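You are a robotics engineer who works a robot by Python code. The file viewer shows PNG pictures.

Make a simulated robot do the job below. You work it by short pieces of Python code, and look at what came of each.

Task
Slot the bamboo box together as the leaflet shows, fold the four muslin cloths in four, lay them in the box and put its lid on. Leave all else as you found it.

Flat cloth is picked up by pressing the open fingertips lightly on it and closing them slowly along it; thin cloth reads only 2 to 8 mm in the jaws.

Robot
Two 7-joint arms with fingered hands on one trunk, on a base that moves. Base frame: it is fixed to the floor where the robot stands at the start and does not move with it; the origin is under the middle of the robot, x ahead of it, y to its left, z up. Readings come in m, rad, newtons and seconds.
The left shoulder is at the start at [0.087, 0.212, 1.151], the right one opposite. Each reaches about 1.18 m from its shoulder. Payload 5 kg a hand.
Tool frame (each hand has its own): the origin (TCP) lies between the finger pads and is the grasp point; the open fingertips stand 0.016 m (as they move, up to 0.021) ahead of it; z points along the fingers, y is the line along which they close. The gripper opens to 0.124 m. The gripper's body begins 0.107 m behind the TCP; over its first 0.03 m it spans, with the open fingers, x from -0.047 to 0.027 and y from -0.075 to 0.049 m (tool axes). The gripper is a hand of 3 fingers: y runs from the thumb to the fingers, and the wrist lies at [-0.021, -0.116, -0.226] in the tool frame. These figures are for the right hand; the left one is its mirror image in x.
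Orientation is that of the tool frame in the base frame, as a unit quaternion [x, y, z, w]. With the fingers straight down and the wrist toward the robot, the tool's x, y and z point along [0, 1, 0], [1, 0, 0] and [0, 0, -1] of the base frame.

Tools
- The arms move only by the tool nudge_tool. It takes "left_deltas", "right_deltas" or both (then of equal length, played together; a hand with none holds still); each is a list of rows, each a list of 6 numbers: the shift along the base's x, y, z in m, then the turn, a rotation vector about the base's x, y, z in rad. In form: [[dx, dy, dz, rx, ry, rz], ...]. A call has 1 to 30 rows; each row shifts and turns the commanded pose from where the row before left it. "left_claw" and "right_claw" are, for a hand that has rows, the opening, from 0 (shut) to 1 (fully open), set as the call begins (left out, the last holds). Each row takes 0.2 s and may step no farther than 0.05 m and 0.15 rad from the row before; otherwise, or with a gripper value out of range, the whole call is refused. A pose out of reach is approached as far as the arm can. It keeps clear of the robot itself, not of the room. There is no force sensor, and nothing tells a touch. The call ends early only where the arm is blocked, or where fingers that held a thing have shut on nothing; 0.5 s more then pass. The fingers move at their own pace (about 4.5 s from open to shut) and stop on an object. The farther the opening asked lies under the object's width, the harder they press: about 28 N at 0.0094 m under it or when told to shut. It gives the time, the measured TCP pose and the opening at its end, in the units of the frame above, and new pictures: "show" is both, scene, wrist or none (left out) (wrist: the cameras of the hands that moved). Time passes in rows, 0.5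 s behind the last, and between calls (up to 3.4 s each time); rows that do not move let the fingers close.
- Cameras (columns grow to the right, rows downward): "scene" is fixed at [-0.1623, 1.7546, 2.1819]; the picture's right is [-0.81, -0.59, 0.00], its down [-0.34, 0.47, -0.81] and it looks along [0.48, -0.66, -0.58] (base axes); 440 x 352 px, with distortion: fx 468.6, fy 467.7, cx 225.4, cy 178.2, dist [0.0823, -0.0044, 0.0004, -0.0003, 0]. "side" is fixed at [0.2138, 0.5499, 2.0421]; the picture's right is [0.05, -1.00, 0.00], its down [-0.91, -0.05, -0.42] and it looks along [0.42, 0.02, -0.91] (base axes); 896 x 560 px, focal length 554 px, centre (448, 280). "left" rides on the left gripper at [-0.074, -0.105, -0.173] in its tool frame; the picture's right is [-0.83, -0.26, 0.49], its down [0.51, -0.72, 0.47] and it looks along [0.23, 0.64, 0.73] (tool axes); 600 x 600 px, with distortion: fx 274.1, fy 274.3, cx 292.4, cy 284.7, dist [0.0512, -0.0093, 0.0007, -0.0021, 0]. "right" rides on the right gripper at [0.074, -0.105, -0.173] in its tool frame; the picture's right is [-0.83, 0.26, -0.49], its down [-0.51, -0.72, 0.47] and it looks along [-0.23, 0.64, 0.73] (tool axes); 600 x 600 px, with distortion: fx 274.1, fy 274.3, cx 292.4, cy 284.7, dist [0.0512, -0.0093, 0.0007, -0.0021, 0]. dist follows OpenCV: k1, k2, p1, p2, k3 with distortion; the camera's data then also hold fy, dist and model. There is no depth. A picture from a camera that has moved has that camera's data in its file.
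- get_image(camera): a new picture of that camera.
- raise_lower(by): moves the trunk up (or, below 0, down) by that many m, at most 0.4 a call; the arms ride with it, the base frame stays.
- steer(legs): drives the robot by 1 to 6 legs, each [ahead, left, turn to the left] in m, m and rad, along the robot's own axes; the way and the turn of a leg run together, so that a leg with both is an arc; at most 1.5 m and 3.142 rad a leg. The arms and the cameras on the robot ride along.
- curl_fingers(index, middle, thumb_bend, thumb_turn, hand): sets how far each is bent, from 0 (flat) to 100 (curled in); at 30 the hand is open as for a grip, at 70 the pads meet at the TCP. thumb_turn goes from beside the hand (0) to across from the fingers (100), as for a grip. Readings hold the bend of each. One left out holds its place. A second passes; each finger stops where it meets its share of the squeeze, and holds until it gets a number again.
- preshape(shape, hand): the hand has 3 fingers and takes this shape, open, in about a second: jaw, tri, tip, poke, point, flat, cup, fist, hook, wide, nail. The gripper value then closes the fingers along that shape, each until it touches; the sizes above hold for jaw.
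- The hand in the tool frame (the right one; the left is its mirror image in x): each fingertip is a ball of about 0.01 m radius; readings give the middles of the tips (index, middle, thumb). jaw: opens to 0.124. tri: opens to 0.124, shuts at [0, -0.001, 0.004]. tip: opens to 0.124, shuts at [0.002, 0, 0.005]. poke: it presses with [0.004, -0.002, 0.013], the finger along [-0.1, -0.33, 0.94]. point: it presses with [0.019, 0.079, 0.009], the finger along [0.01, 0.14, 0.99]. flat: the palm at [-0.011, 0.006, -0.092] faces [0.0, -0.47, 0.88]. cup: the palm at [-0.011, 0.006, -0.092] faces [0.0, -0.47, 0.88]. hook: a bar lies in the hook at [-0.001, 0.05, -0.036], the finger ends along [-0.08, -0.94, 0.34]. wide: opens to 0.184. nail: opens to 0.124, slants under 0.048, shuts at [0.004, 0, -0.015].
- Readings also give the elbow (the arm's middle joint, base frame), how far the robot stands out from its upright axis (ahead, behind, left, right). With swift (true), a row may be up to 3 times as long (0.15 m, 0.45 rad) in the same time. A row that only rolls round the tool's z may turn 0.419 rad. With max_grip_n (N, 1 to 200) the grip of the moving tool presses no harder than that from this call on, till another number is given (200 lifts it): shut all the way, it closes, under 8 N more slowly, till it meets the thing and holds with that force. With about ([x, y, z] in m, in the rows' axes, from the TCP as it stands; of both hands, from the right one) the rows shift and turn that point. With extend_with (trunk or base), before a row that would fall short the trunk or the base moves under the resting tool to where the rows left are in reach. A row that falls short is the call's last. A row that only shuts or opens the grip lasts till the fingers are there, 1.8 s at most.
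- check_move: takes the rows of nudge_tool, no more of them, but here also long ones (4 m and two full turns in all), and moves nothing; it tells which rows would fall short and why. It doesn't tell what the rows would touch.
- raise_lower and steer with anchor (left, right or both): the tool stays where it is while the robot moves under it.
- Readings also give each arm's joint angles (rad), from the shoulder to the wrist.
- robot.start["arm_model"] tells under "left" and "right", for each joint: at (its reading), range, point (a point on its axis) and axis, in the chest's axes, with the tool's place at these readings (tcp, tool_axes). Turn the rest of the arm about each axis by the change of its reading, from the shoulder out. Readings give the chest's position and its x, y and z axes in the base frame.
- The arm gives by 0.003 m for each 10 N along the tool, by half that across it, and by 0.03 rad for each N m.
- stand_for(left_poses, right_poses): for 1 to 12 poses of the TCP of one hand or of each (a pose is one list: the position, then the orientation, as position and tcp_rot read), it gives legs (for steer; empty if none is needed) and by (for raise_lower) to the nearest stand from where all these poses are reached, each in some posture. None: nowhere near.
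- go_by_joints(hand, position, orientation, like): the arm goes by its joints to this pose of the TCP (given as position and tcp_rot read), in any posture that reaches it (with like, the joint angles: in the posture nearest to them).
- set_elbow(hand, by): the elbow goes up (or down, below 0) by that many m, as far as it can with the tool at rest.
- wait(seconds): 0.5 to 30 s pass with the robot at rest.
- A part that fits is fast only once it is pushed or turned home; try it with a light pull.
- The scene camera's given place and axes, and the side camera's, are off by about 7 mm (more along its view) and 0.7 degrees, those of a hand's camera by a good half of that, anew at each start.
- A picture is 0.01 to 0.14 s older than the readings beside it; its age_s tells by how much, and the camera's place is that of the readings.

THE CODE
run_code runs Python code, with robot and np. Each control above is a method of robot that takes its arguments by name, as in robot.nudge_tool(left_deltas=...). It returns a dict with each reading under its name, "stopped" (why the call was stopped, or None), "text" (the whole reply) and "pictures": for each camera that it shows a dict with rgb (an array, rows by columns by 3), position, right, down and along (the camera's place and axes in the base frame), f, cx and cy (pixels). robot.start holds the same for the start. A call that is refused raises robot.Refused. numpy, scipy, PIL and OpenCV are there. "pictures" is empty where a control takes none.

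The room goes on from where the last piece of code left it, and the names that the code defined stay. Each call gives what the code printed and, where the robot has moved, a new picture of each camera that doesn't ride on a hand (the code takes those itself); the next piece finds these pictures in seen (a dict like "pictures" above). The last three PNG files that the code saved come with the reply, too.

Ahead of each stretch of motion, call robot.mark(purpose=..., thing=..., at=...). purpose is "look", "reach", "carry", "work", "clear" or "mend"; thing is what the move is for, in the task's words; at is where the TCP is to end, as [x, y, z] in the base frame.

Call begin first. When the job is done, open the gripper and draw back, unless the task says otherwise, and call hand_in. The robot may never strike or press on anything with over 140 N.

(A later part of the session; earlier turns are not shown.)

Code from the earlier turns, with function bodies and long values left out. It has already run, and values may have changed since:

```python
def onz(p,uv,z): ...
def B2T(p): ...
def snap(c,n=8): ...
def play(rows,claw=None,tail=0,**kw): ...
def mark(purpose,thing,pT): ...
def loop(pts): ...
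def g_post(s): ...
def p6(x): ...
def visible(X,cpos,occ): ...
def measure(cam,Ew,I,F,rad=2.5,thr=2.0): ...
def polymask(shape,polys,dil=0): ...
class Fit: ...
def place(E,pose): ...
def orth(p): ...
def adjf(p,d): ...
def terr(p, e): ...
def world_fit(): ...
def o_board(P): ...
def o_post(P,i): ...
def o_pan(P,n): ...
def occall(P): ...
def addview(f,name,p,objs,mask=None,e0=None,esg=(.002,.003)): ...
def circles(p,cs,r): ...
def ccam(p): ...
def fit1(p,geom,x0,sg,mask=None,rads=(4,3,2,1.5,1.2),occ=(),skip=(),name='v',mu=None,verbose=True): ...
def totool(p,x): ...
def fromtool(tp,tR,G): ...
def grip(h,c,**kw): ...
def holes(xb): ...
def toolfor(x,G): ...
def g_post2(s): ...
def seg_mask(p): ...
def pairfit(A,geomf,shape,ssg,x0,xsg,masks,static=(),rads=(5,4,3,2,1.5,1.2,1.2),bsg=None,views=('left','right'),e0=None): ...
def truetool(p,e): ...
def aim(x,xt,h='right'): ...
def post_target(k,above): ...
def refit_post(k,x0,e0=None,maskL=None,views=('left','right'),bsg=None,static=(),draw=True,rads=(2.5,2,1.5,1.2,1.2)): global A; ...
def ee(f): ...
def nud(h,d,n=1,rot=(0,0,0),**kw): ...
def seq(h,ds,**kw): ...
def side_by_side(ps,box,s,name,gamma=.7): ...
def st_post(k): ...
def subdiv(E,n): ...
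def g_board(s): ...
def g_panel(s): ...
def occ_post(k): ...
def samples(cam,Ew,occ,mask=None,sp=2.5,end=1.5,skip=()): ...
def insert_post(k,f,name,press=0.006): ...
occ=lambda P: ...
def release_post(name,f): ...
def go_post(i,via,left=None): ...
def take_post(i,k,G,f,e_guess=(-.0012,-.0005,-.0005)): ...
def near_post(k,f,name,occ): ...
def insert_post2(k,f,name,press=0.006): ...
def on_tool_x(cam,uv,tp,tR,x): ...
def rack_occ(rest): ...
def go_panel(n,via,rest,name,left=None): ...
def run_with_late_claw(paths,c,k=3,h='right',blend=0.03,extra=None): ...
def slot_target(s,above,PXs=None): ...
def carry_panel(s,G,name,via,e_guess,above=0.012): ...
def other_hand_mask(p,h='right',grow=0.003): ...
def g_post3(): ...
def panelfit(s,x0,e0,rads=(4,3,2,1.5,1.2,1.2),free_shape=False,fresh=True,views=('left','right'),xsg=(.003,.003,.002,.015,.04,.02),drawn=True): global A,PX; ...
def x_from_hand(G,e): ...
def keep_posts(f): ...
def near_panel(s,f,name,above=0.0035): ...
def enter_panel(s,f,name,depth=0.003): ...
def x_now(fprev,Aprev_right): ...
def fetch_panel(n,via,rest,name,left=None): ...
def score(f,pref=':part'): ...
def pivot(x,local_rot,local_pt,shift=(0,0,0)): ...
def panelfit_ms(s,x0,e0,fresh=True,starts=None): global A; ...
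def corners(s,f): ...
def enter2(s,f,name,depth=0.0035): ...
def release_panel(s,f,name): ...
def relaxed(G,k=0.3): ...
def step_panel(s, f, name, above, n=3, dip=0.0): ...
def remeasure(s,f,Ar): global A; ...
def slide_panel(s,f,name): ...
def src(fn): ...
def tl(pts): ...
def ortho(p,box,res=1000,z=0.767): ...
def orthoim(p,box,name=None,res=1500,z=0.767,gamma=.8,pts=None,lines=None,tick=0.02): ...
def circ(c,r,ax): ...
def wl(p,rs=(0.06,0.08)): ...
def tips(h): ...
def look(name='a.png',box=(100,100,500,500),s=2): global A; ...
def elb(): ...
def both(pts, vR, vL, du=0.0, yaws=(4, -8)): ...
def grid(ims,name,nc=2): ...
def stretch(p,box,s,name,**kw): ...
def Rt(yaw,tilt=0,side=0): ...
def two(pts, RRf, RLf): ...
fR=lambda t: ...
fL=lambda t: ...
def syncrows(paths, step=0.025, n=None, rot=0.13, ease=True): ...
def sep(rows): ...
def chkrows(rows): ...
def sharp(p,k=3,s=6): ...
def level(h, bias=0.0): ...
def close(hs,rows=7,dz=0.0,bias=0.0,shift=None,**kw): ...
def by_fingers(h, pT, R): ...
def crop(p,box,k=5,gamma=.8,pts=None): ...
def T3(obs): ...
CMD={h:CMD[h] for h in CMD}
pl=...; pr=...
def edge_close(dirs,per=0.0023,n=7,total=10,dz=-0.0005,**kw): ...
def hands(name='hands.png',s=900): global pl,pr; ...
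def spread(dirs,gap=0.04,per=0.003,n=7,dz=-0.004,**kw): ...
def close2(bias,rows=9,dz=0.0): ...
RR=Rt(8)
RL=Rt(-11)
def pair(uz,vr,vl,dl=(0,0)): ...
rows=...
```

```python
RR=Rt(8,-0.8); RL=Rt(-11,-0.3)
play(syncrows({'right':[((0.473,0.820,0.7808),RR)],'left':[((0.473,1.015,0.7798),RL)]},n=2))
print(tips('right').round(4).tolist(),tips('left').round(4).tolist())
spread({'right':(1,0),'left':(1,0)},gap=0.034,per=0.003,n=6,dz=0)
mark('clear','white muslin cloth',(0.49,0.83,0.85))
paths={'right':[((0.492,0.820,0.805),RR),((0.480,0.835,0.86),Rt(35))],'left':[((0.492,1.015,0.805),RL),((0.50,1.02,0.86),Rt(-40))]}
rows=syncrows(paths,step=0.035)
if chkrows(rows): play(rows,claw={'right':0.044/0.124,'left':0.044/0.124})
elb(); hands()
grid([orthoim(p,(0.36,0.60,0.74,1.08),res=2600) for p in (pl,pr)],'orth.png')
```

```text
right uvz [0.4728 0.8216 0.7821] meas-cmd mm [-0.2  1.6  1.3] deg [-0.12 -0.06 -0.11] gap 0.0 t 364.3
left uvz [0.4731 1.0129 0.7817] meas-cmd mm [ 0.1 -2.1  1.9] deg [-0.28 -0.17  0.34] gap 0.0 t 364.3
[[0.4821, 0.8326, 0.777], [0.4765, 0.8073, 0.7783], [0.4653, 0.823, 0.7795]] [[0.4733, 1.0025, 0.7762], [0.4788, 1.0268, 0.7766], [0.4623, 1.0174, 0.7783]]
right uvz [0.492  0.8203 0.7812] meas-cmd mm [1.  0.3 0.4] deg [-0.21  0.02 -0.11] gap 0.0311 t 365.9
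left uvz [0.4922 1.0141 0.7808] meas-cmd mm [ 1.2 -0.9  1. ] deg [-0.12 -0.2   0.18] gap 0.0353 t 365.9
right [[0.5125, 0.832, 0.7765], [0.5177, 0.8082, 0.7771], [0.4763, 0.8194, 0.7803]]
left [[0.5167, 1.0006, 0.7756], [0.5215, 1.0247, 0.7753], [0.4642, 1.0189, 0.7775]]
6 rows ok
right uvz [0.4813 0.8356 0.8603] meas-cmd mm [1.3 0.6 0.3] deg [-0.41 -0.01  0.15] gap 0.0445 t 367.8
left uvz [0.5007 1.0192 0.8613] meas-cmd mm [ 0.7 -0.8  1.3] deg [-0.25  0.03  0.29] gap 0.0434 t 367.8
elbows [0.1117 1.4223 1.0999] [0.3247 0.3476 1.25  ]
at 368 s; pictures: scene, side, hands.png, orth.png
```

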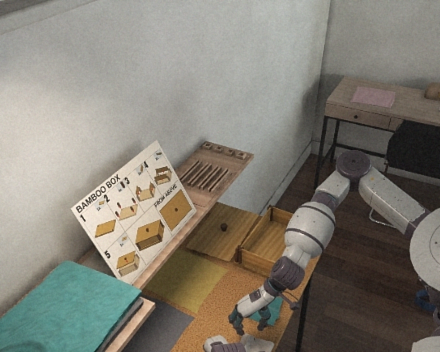

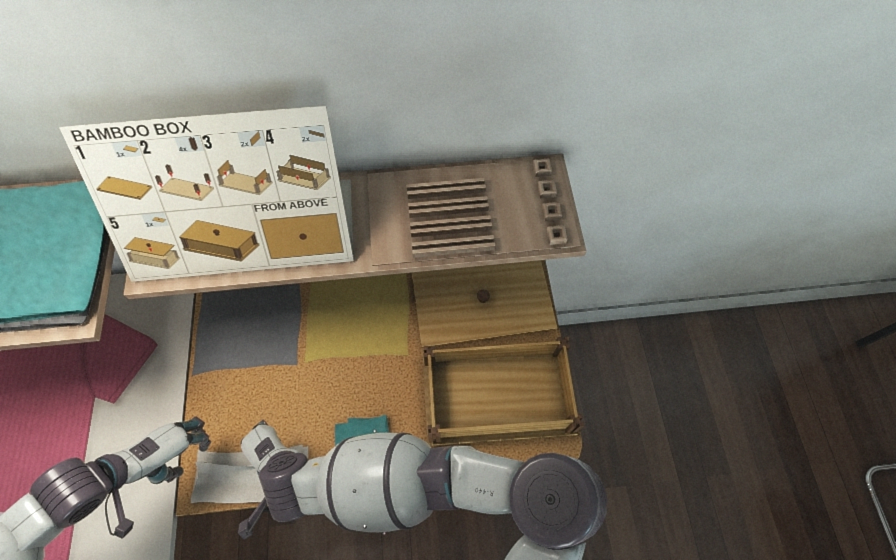

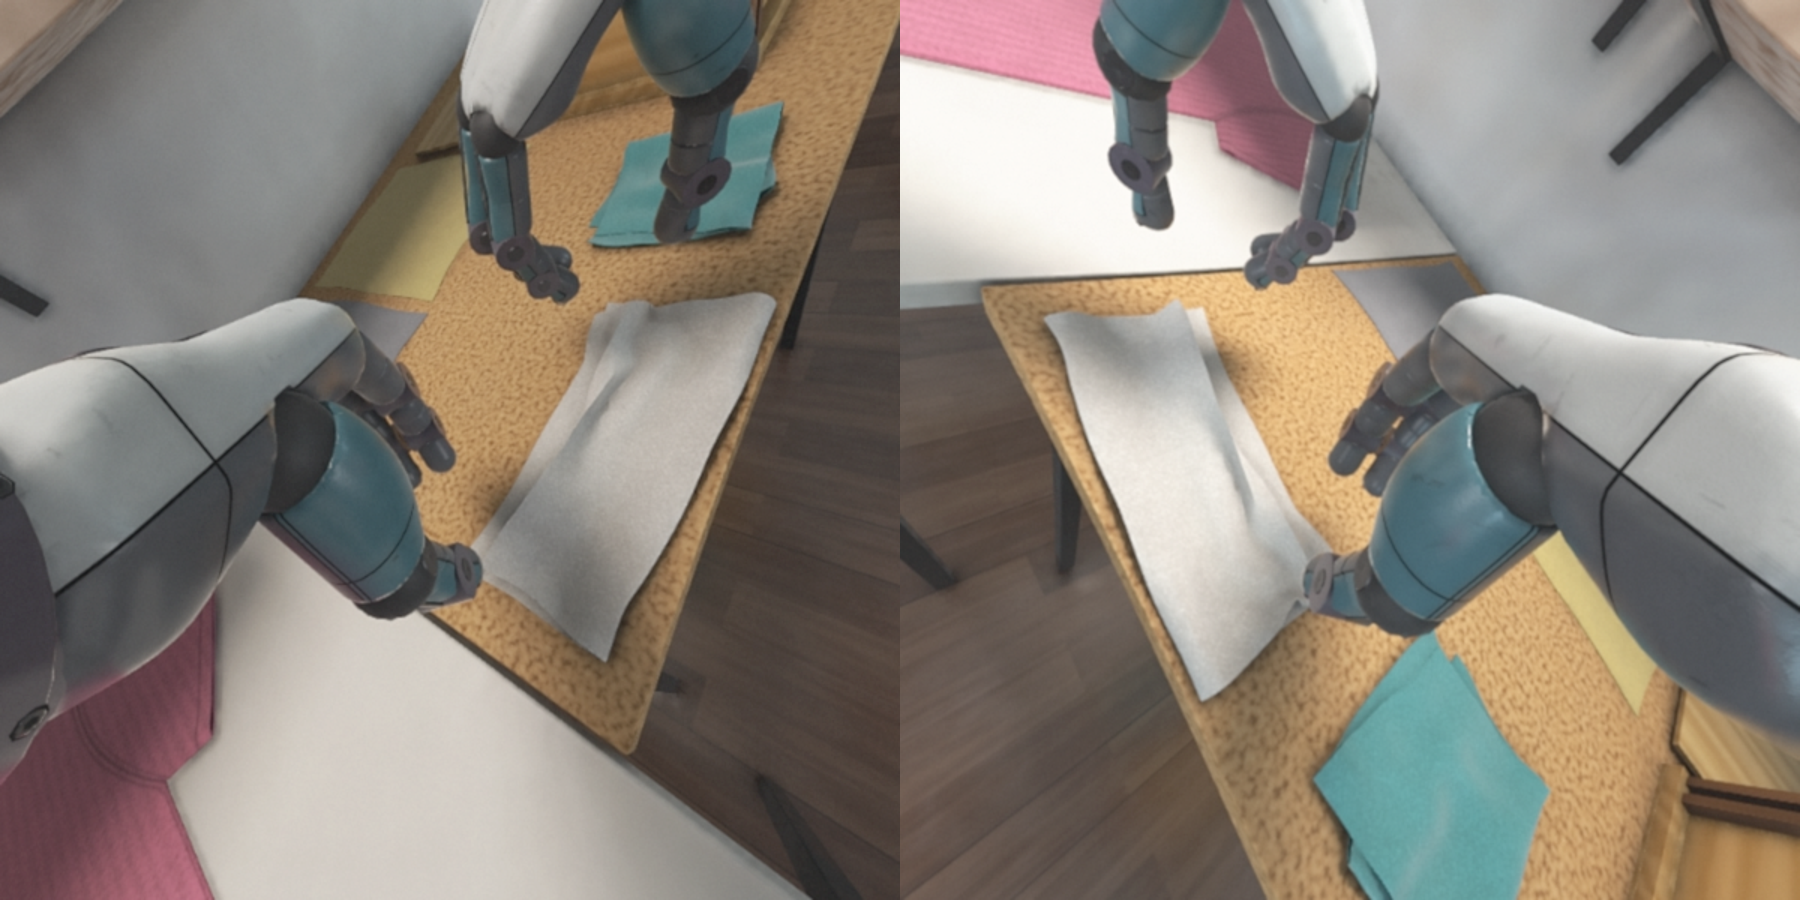

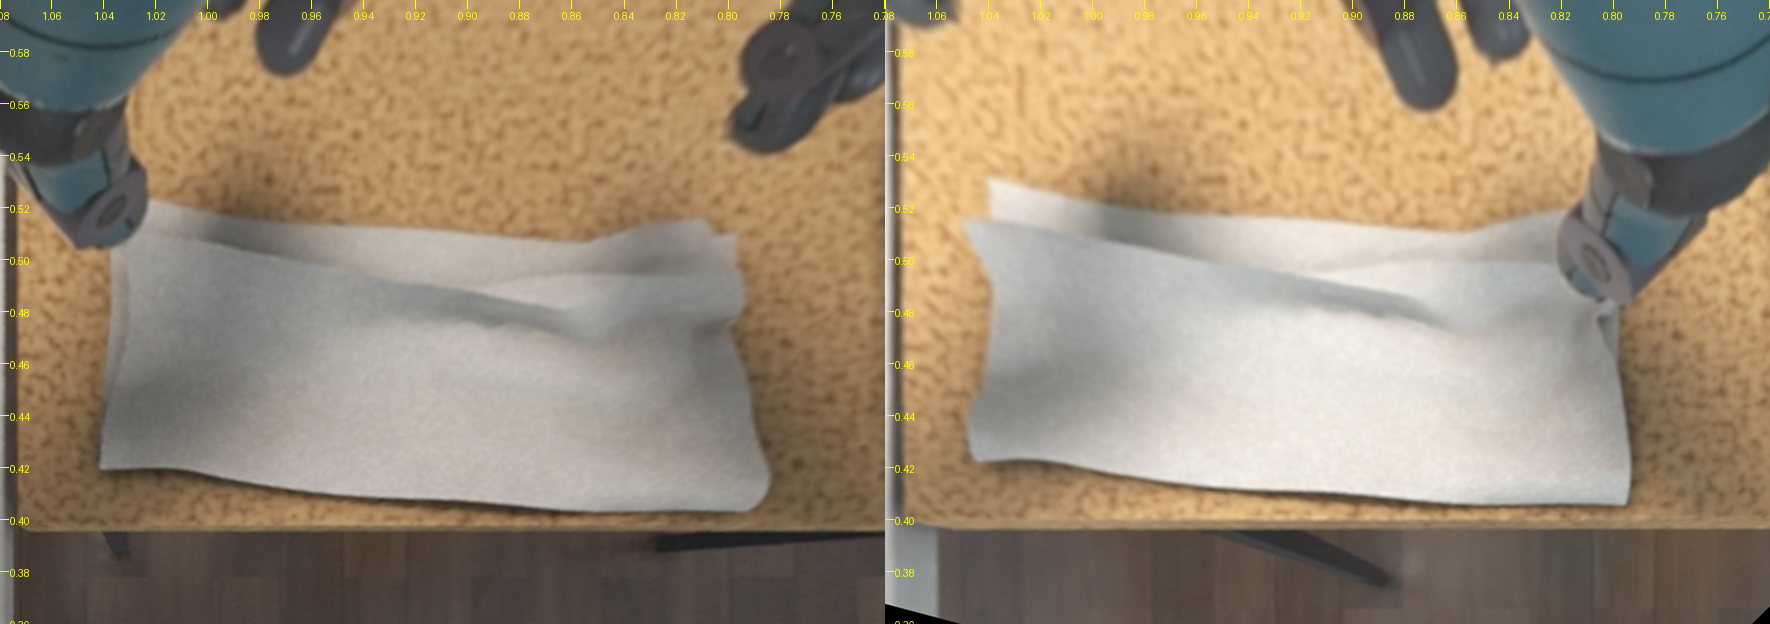

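```python
grid([crop(sharp(pl,2),(290,320,440,470),6),crop(sharp(pr,2),(85,160,235,310),6),crop(sharp(pl,2),(380,160,530,310),6),crop(sharp(pr,2),(170,330,320,480),6)],'z.png')
ps=snap('side'); crop(sharp(ps,2),(170,410,330,520),8).save('s.png')
```

```text
at 368 s; pictures: z.png, s.png
```

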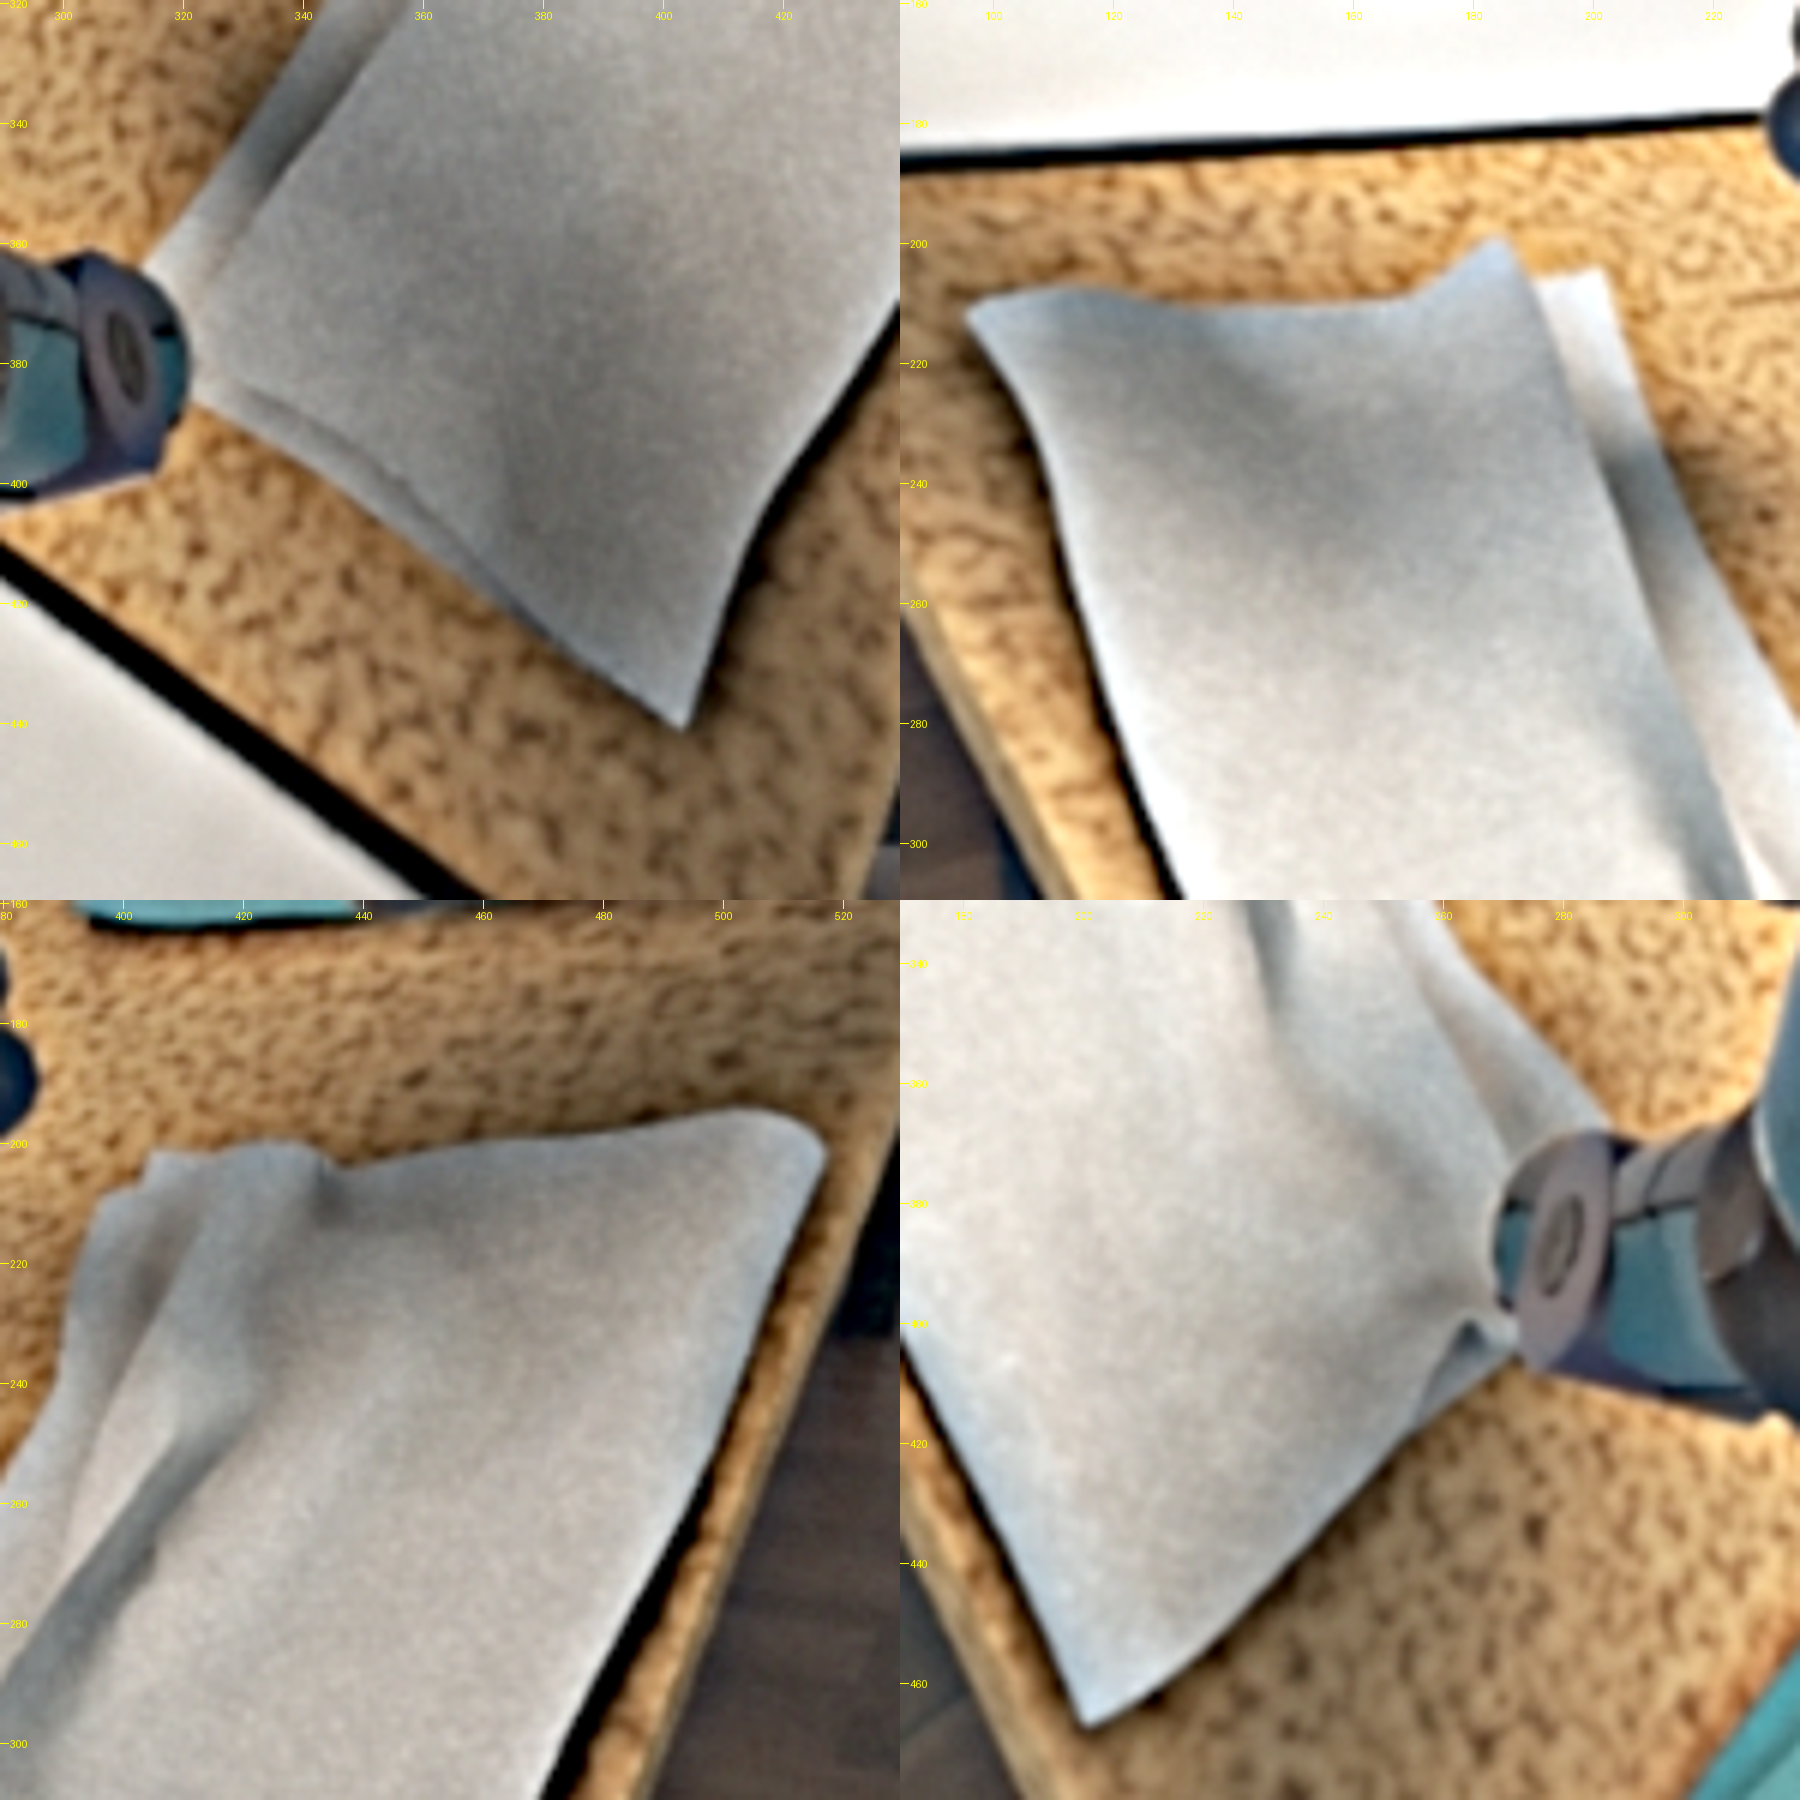

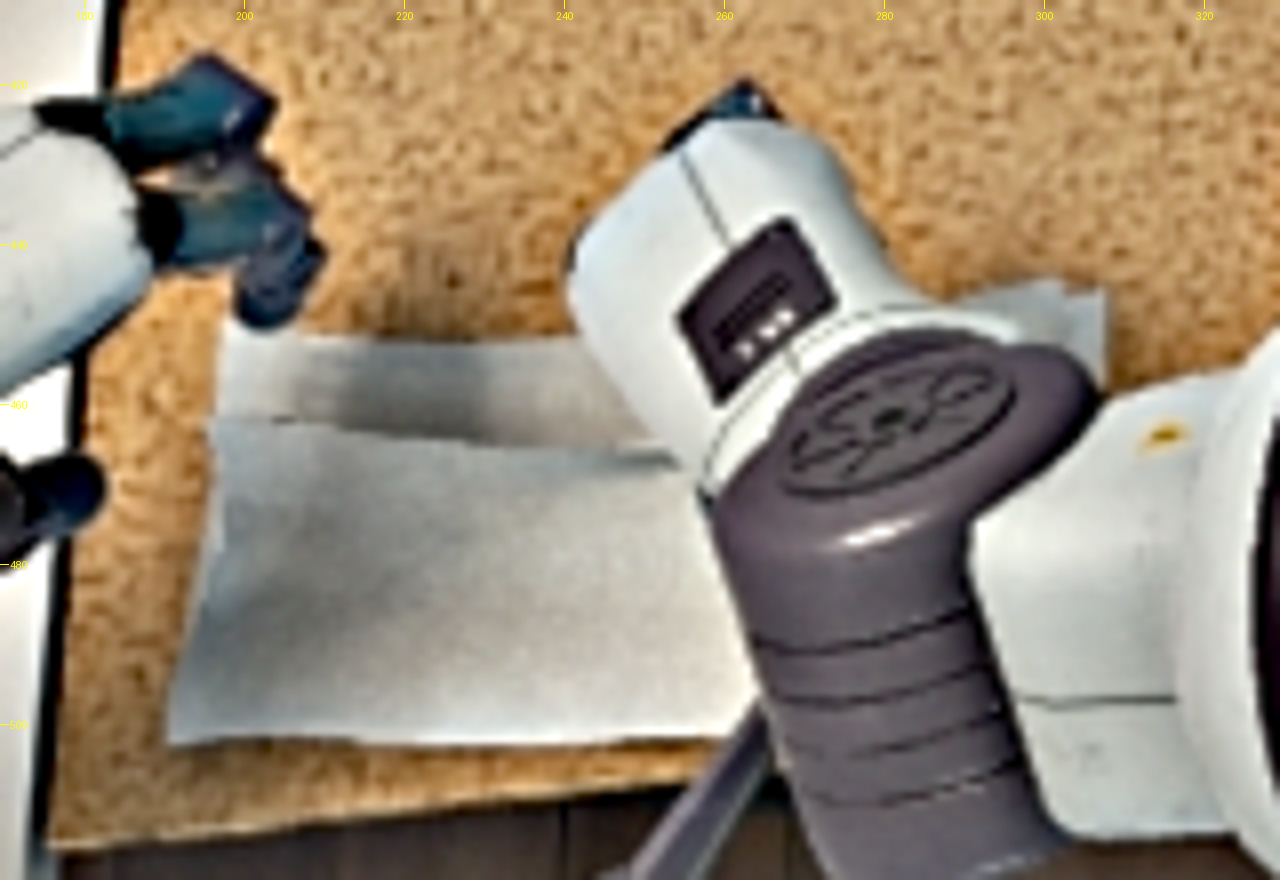

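```python
print('apex end',T3([(pr,(184.5,199)),(ps,(195.5,461.8))]))
print('bottom corner',T3([(pr,(201.5,204)),(ps,(197.5,449))]))
print('F left',T3([(pr,(95.5,212)),(pl,(403,441)),(ps,(190.5,502.5))]))
print('F right',T3([(pr,(201,467)),(pl,(517,202))]))
for z in (0.772,0.778,0.784):
    print(z,[B2T(onz(ccam(pr),np.array([uv],float),z)[0]).round(3).tolist() for uv in [(184.5,199),(197,226),(209,260),(224,300)]])
    print(z,[B2T(onz(ccam(pl),np.array([uv],float),z)[0]).round(3).tolist() for uv in [(324,367),(335,348),(353,322)]])
    print(z,[B2T(onz(ccam(ps),np.array([uv],float),z)[0]).round(3).tolist() for uv in [(196,461.8),(210,462.5),(230,464.5),(245,465.5)]])
```

```text
apex end (array([0.5021, 1.03  , 0.7899]), [array([1.8, 1.3]), array([-0.9,  0.7])])
bottom corner (array([0.533 , 1.0378, 0.7674]), [array([1.8, 1.5]), array([-1.1,  0.8])])
F left (array([0.4216, 1.0414, 0.7698]), [array([-0.1,  0.9]), array([-2.4, -2. ]), array([-0.6,  0.9])])
F right (array([0.4045, 0.796 , 0.7706]), [array([-1.6,  1. ]), array([-1.5, -0.3])])
0.772 [[0.512, 1.046, 0.772], [0.508, 1.007, 0.772], [0.499, 0.962, 0.772], [0.49, 0.913, 0.772]]
0.772 [[0.508, 1.02, 0.772], [0.506, 0.998, 0.772], [0.5, 0.965, 0.772]]
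0.772 [[0.506, 1.035, 0.772], [0.501, 1.004, 0.772], [0.493, 0.96, 0.772], [0.487, 0.927, 0.772]]
0.778 [[0.508, 1.042, 0.778], [0.504, 1.004, 0.778], [0.495, 0.959, 0.778], [0.487, 0.911, 0.778]]
0.778 [[0.505, 1.02, 0.778], [0.503, 0.998, 0.778], [0.498, 0.966, 0.778]]
0.778 [[0.505, 1.032, 0.778], [0.501, 1.002, 0.778], [0.492, 0.958, 0.778], [0.486, 0.925, 0.778]]
0.784 [[0.505, 1.037, 0.784], [0.501, 1.0, 0.784], [0.492, 0.956, 0.784], [0.484, 0.91, 0.784]]
0.784 [[0.502, 1.02, 0.784], [0.5, 0.999, 0.784], [0.495, 0.968, 0.784]]
0.784 [[0.504, 1.03, 0.784], [0.5, 0.999, 0.784], [0.491, 0.956, 0.784], [0.485, 0.923, 0.784]]
at 368 s; pictures: none, as the robot has not moved
```

```python
RS=Rt(-10,-15)
F=lambda u,v,z:(by_fingers('left',(u,v,z),RS),RS)
mark('work','white muslin cloth',by_fingers('left',(0.52,1.006,0.7765),RS))
rows=syncrows({'left':[F(0.530,1.004,0.815),F(0.522,1.005,0.797),F(0.508,1.007,0.791),F(0.495,1.009,0.785),F(0.489,1.010,0.7775)]},step=0.02)
if chkrows(rows): play(rows)
print(tips('left').round(4).tolist())
hands()
grid([crop(sharp(pl,2),(260,260,440,440),5),crop(sharp(pr,2),(85,150,265,330),5)],'z.png')
```

```text
9 rows ok
left uvz [0.4611 1.0102 0.7917] meas-cmd mm [ 1.5 -0.3  1.3] deg [-0.27 -0.18  0.26] gap 0.0436 t 369.9
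[[0.4877, 0.9976, 0.7791], [0.4935, 1.0218, 0.7787], [0.4293, 1.0165, 0.7968]]
at 370 s; pictures: scene, side, hands.png, z.png
```

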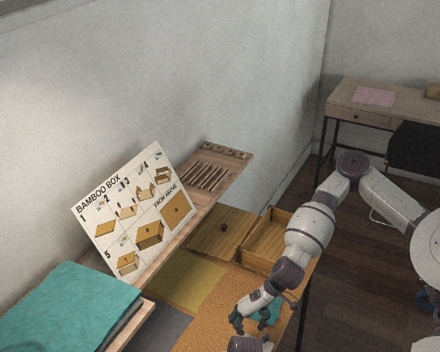

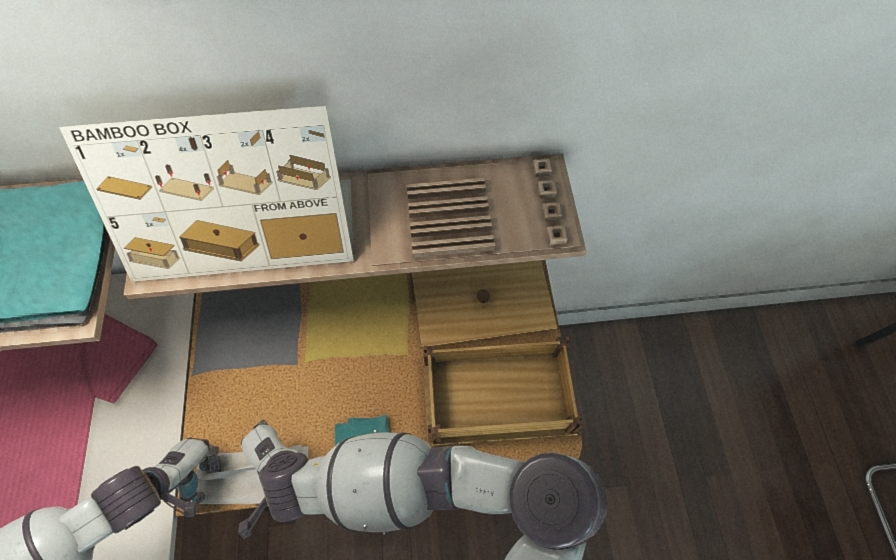

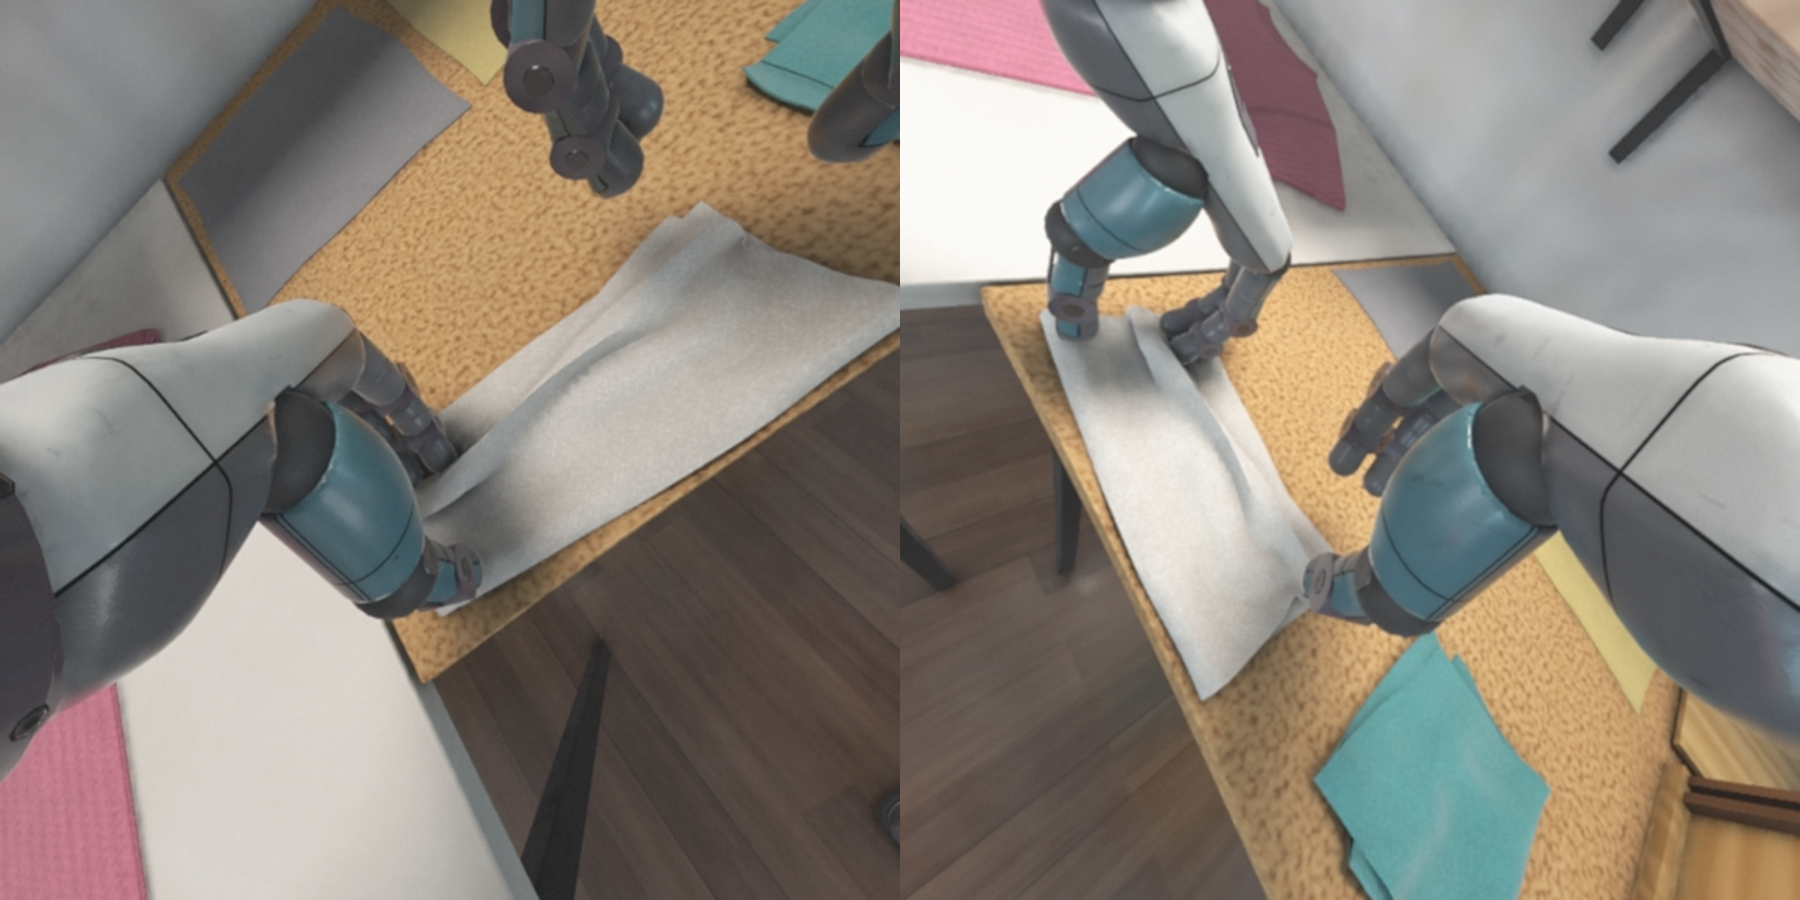

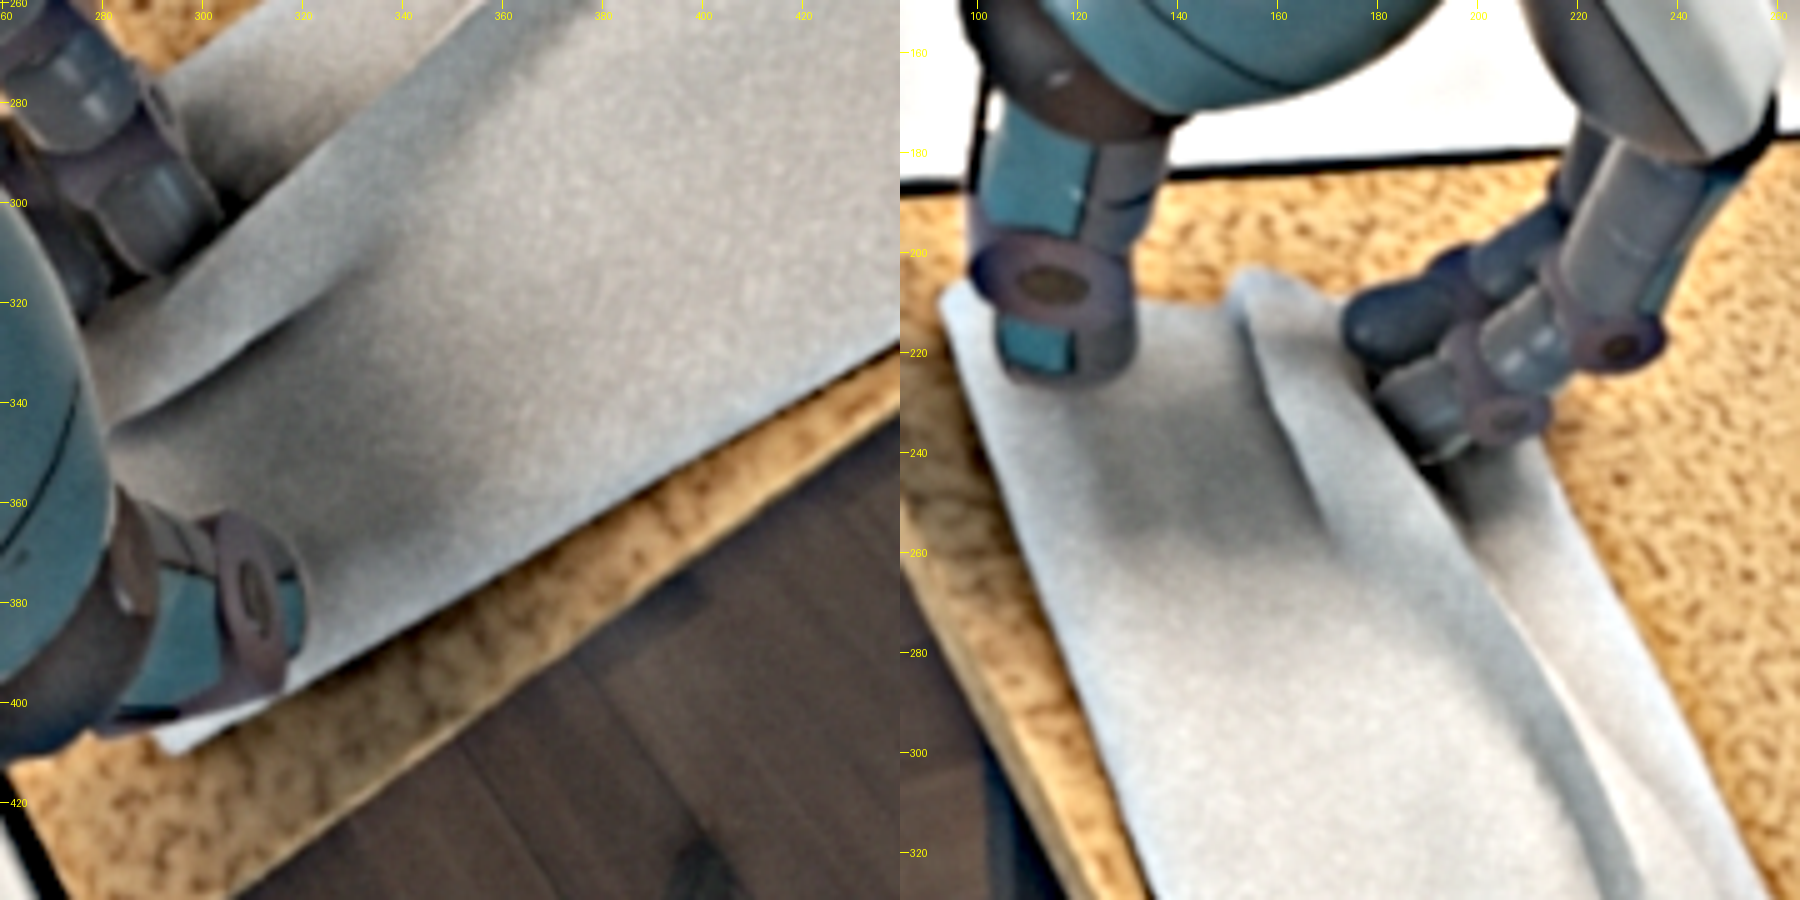

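```python
rows=syncrows({'left':[F(0.4895,1.010,0.7752),F(0.506,1.009,0.7752)]},n=4,ease=False)
play(rows)
print(tips('left').round(4).tolist())
hands()
grid([crop(sharp(pl,2),(260,260,440,440),5),crop(sharp(pr,2),(85,150,265,330),5)],'z.png')
```

```text
left uvz [0.4779 1.0084 0.7891] meas-cmd mm [ 1.3 -1.1  1. ] deg [-0.32  0.09  0.19] gap 0.0452 t 371.2
[[0.5044, 0.9958, 0.7764], [0.5101, 1.02, 0.7759], [0.446, 1.0147, 0.7943]]
at 371 s; pictures: scene, side, hands.png, z.png
```

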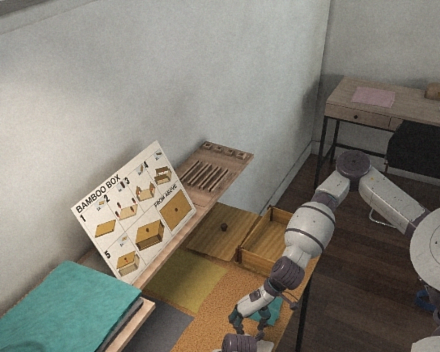

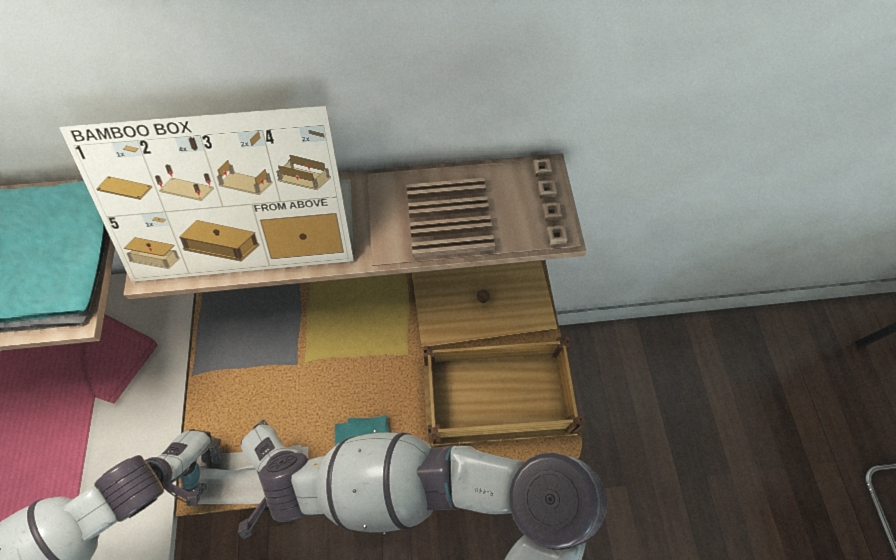

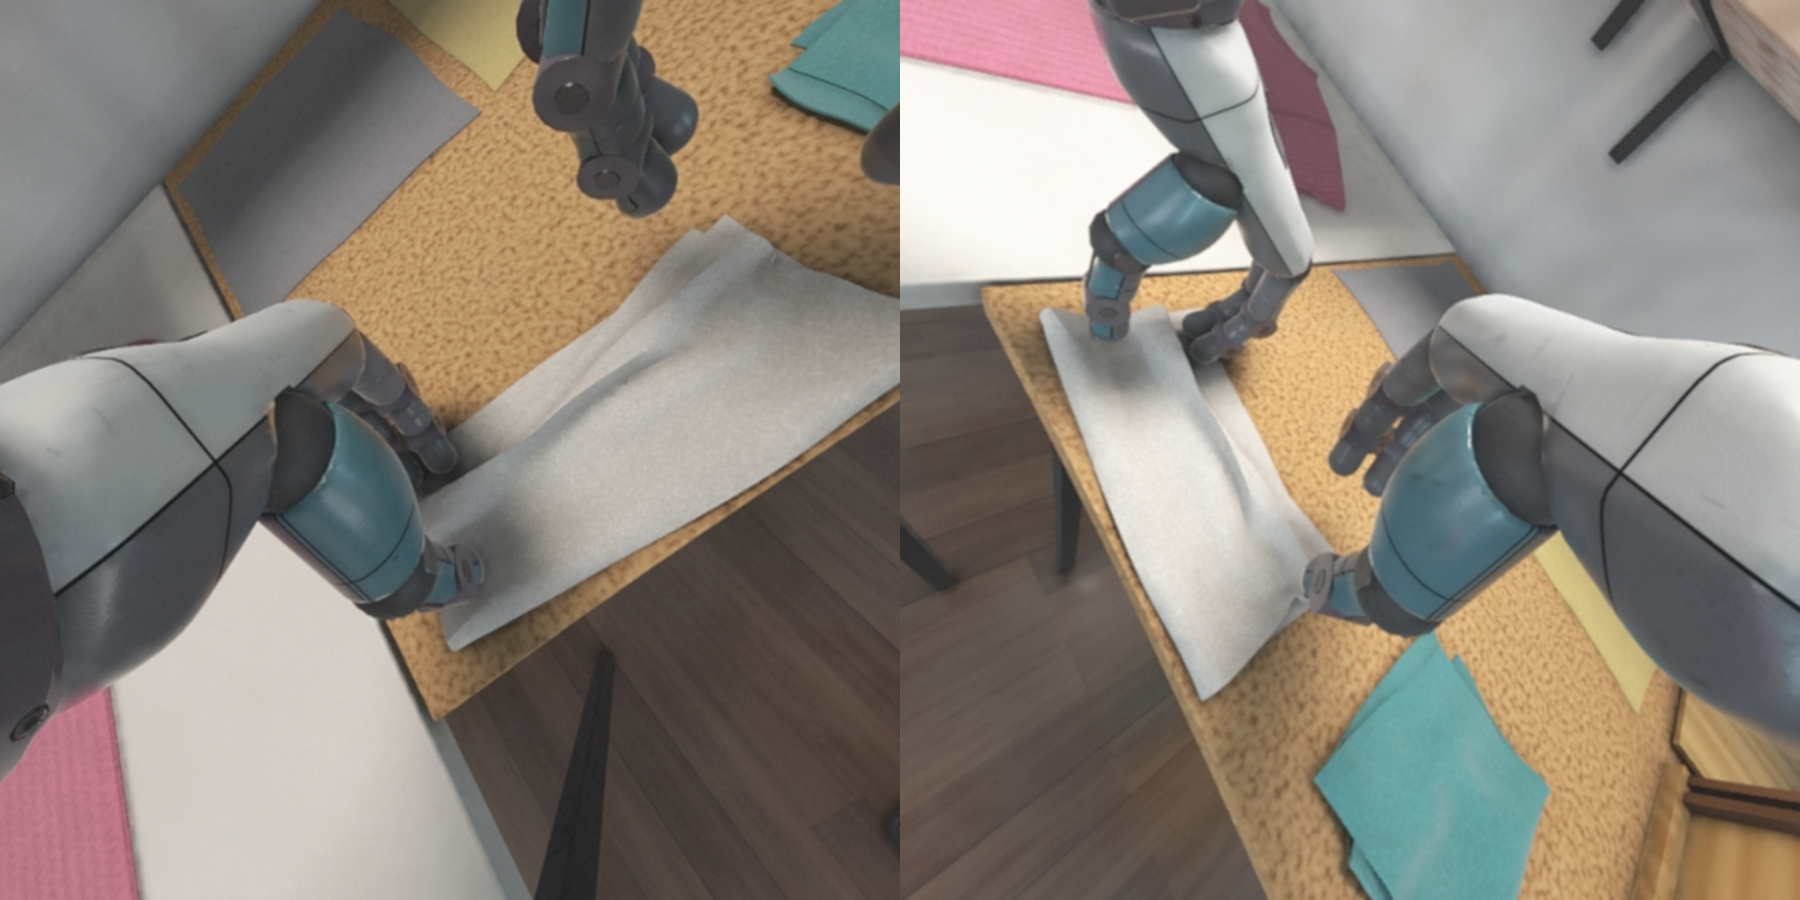

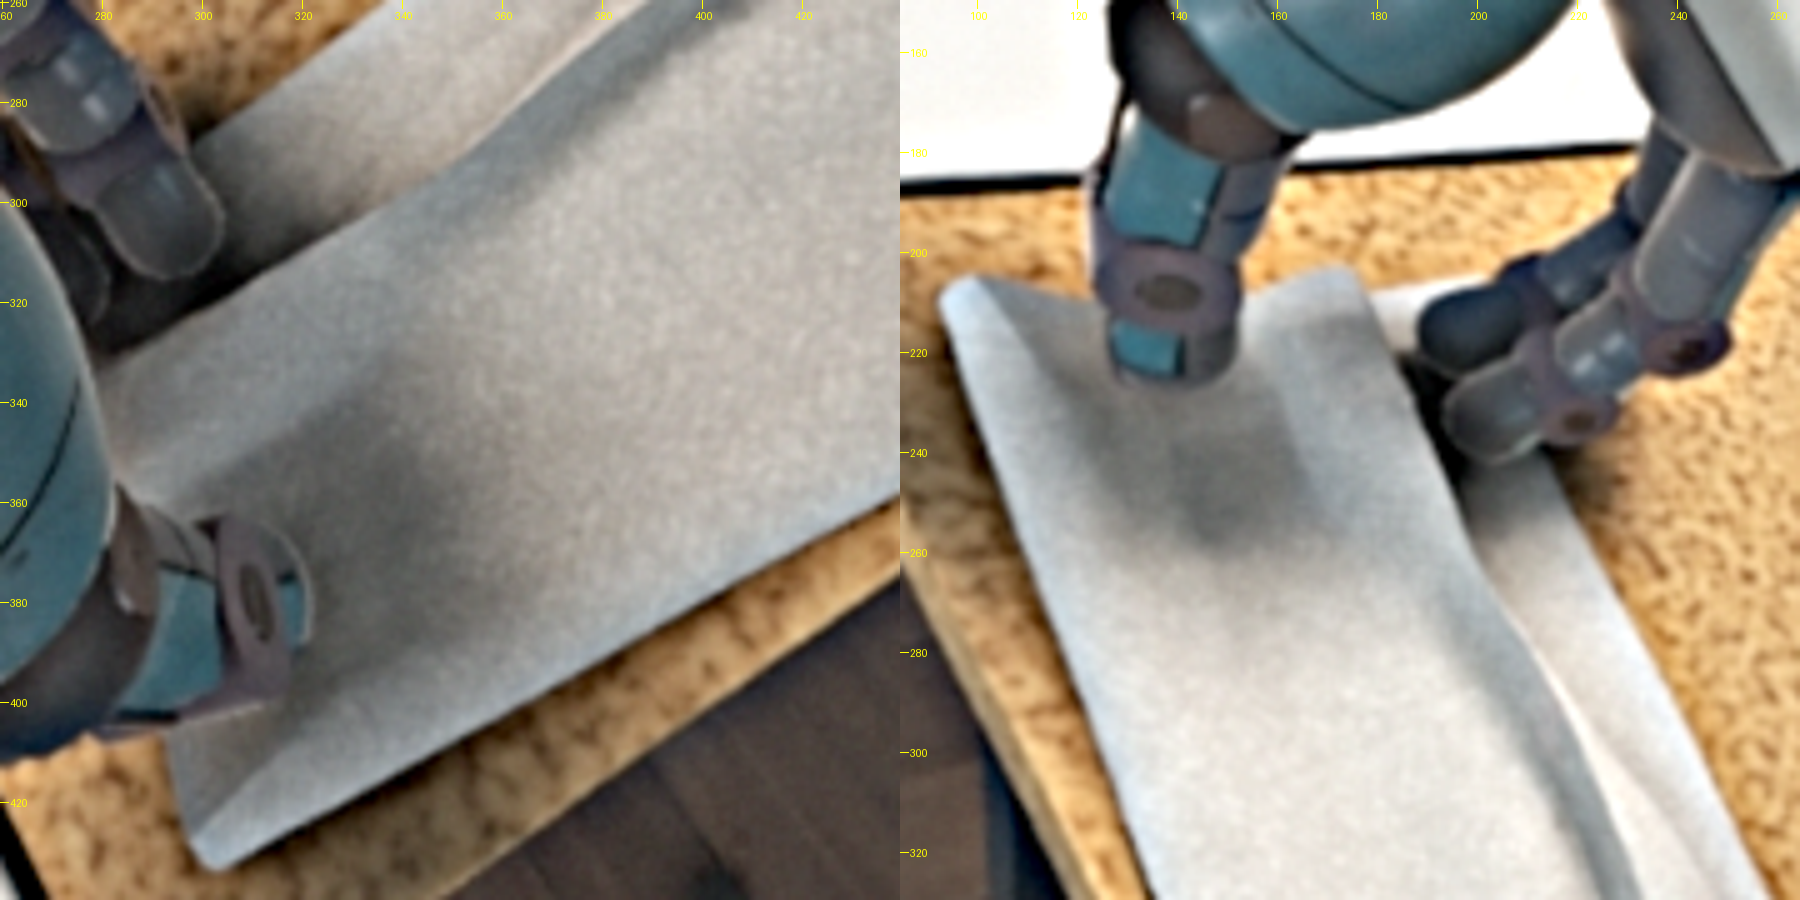

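```python
RR=Rt(90,0.8,-2); RL=Rt(-90,-1,-2)
pL=B2T(CMD['left'][0])
paths={'right':[((0.470,0.830,0.858),Rt(42)),((0.44,0.815,0.85),Rt(70)),((0.424,0.817,0.83),RR),((0.424,0.819,0.812),RR),((0.424,0.819,0.797),RR),((0.424,0.819,0.778),RR)],
       'left':[(pL+[0.004,0,0.022],Rt(-12,-13)),((0.50,1.0,0.84),Rt(-38,-5)),((0.51,0.92,0.848),Rt(-70)),((0.504,0.832,0.825),RL),((0.502,0.819,0.797),RL),((0.502,0.819,0.777),RL)]}
rows=syncrows(paths,step=0.035); print(sep(rows).round(3))
if chkrows(rows):
    mark('reach','white muslin cloth',(0.424,0.819,0.778))
    play(rows,claw={'right':0.044/0.124,'left':0.044/0.124}); elb()
    print(tips('right').round(4).tolist(),tips('left').round(4).tolist())
    hands()
```

```text
[0.187 0.186 0.189 0.192 0.195 0.193 0.184 0.17  0.152 0.134 0.11  0.089 0.08  0.078 0.078]
15 rows ok
right uvz [0.4252 0.8197 0.7798] meas-cmd mm [1.2 0.7 1.8] deg [-0.04  0.1   0.23] gap 0.0446 t 374.7
left uvz [0.5024 0.8177 0.7789] meas-cmd mm [ 0.4 -1.3  1.9] deg [-0.15  0.    0.2 ] gap 0.0454 t 374.7
elbows [0.2693 1.2867 1.0332] [0.3181 0.3194 1.1941]
[[0.4158, 0.8518, 0.7753], [0.4404, 0.8506, 0.7757], [0.426, 0.7868, 0.7759]] [[0.4945, 0.7871, 0.7737], [0.5193, 0.7856, 0.7729], [0.503, 0.8504, 0.776]]
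at 375 s; pictures: scene, side, hands.png
```

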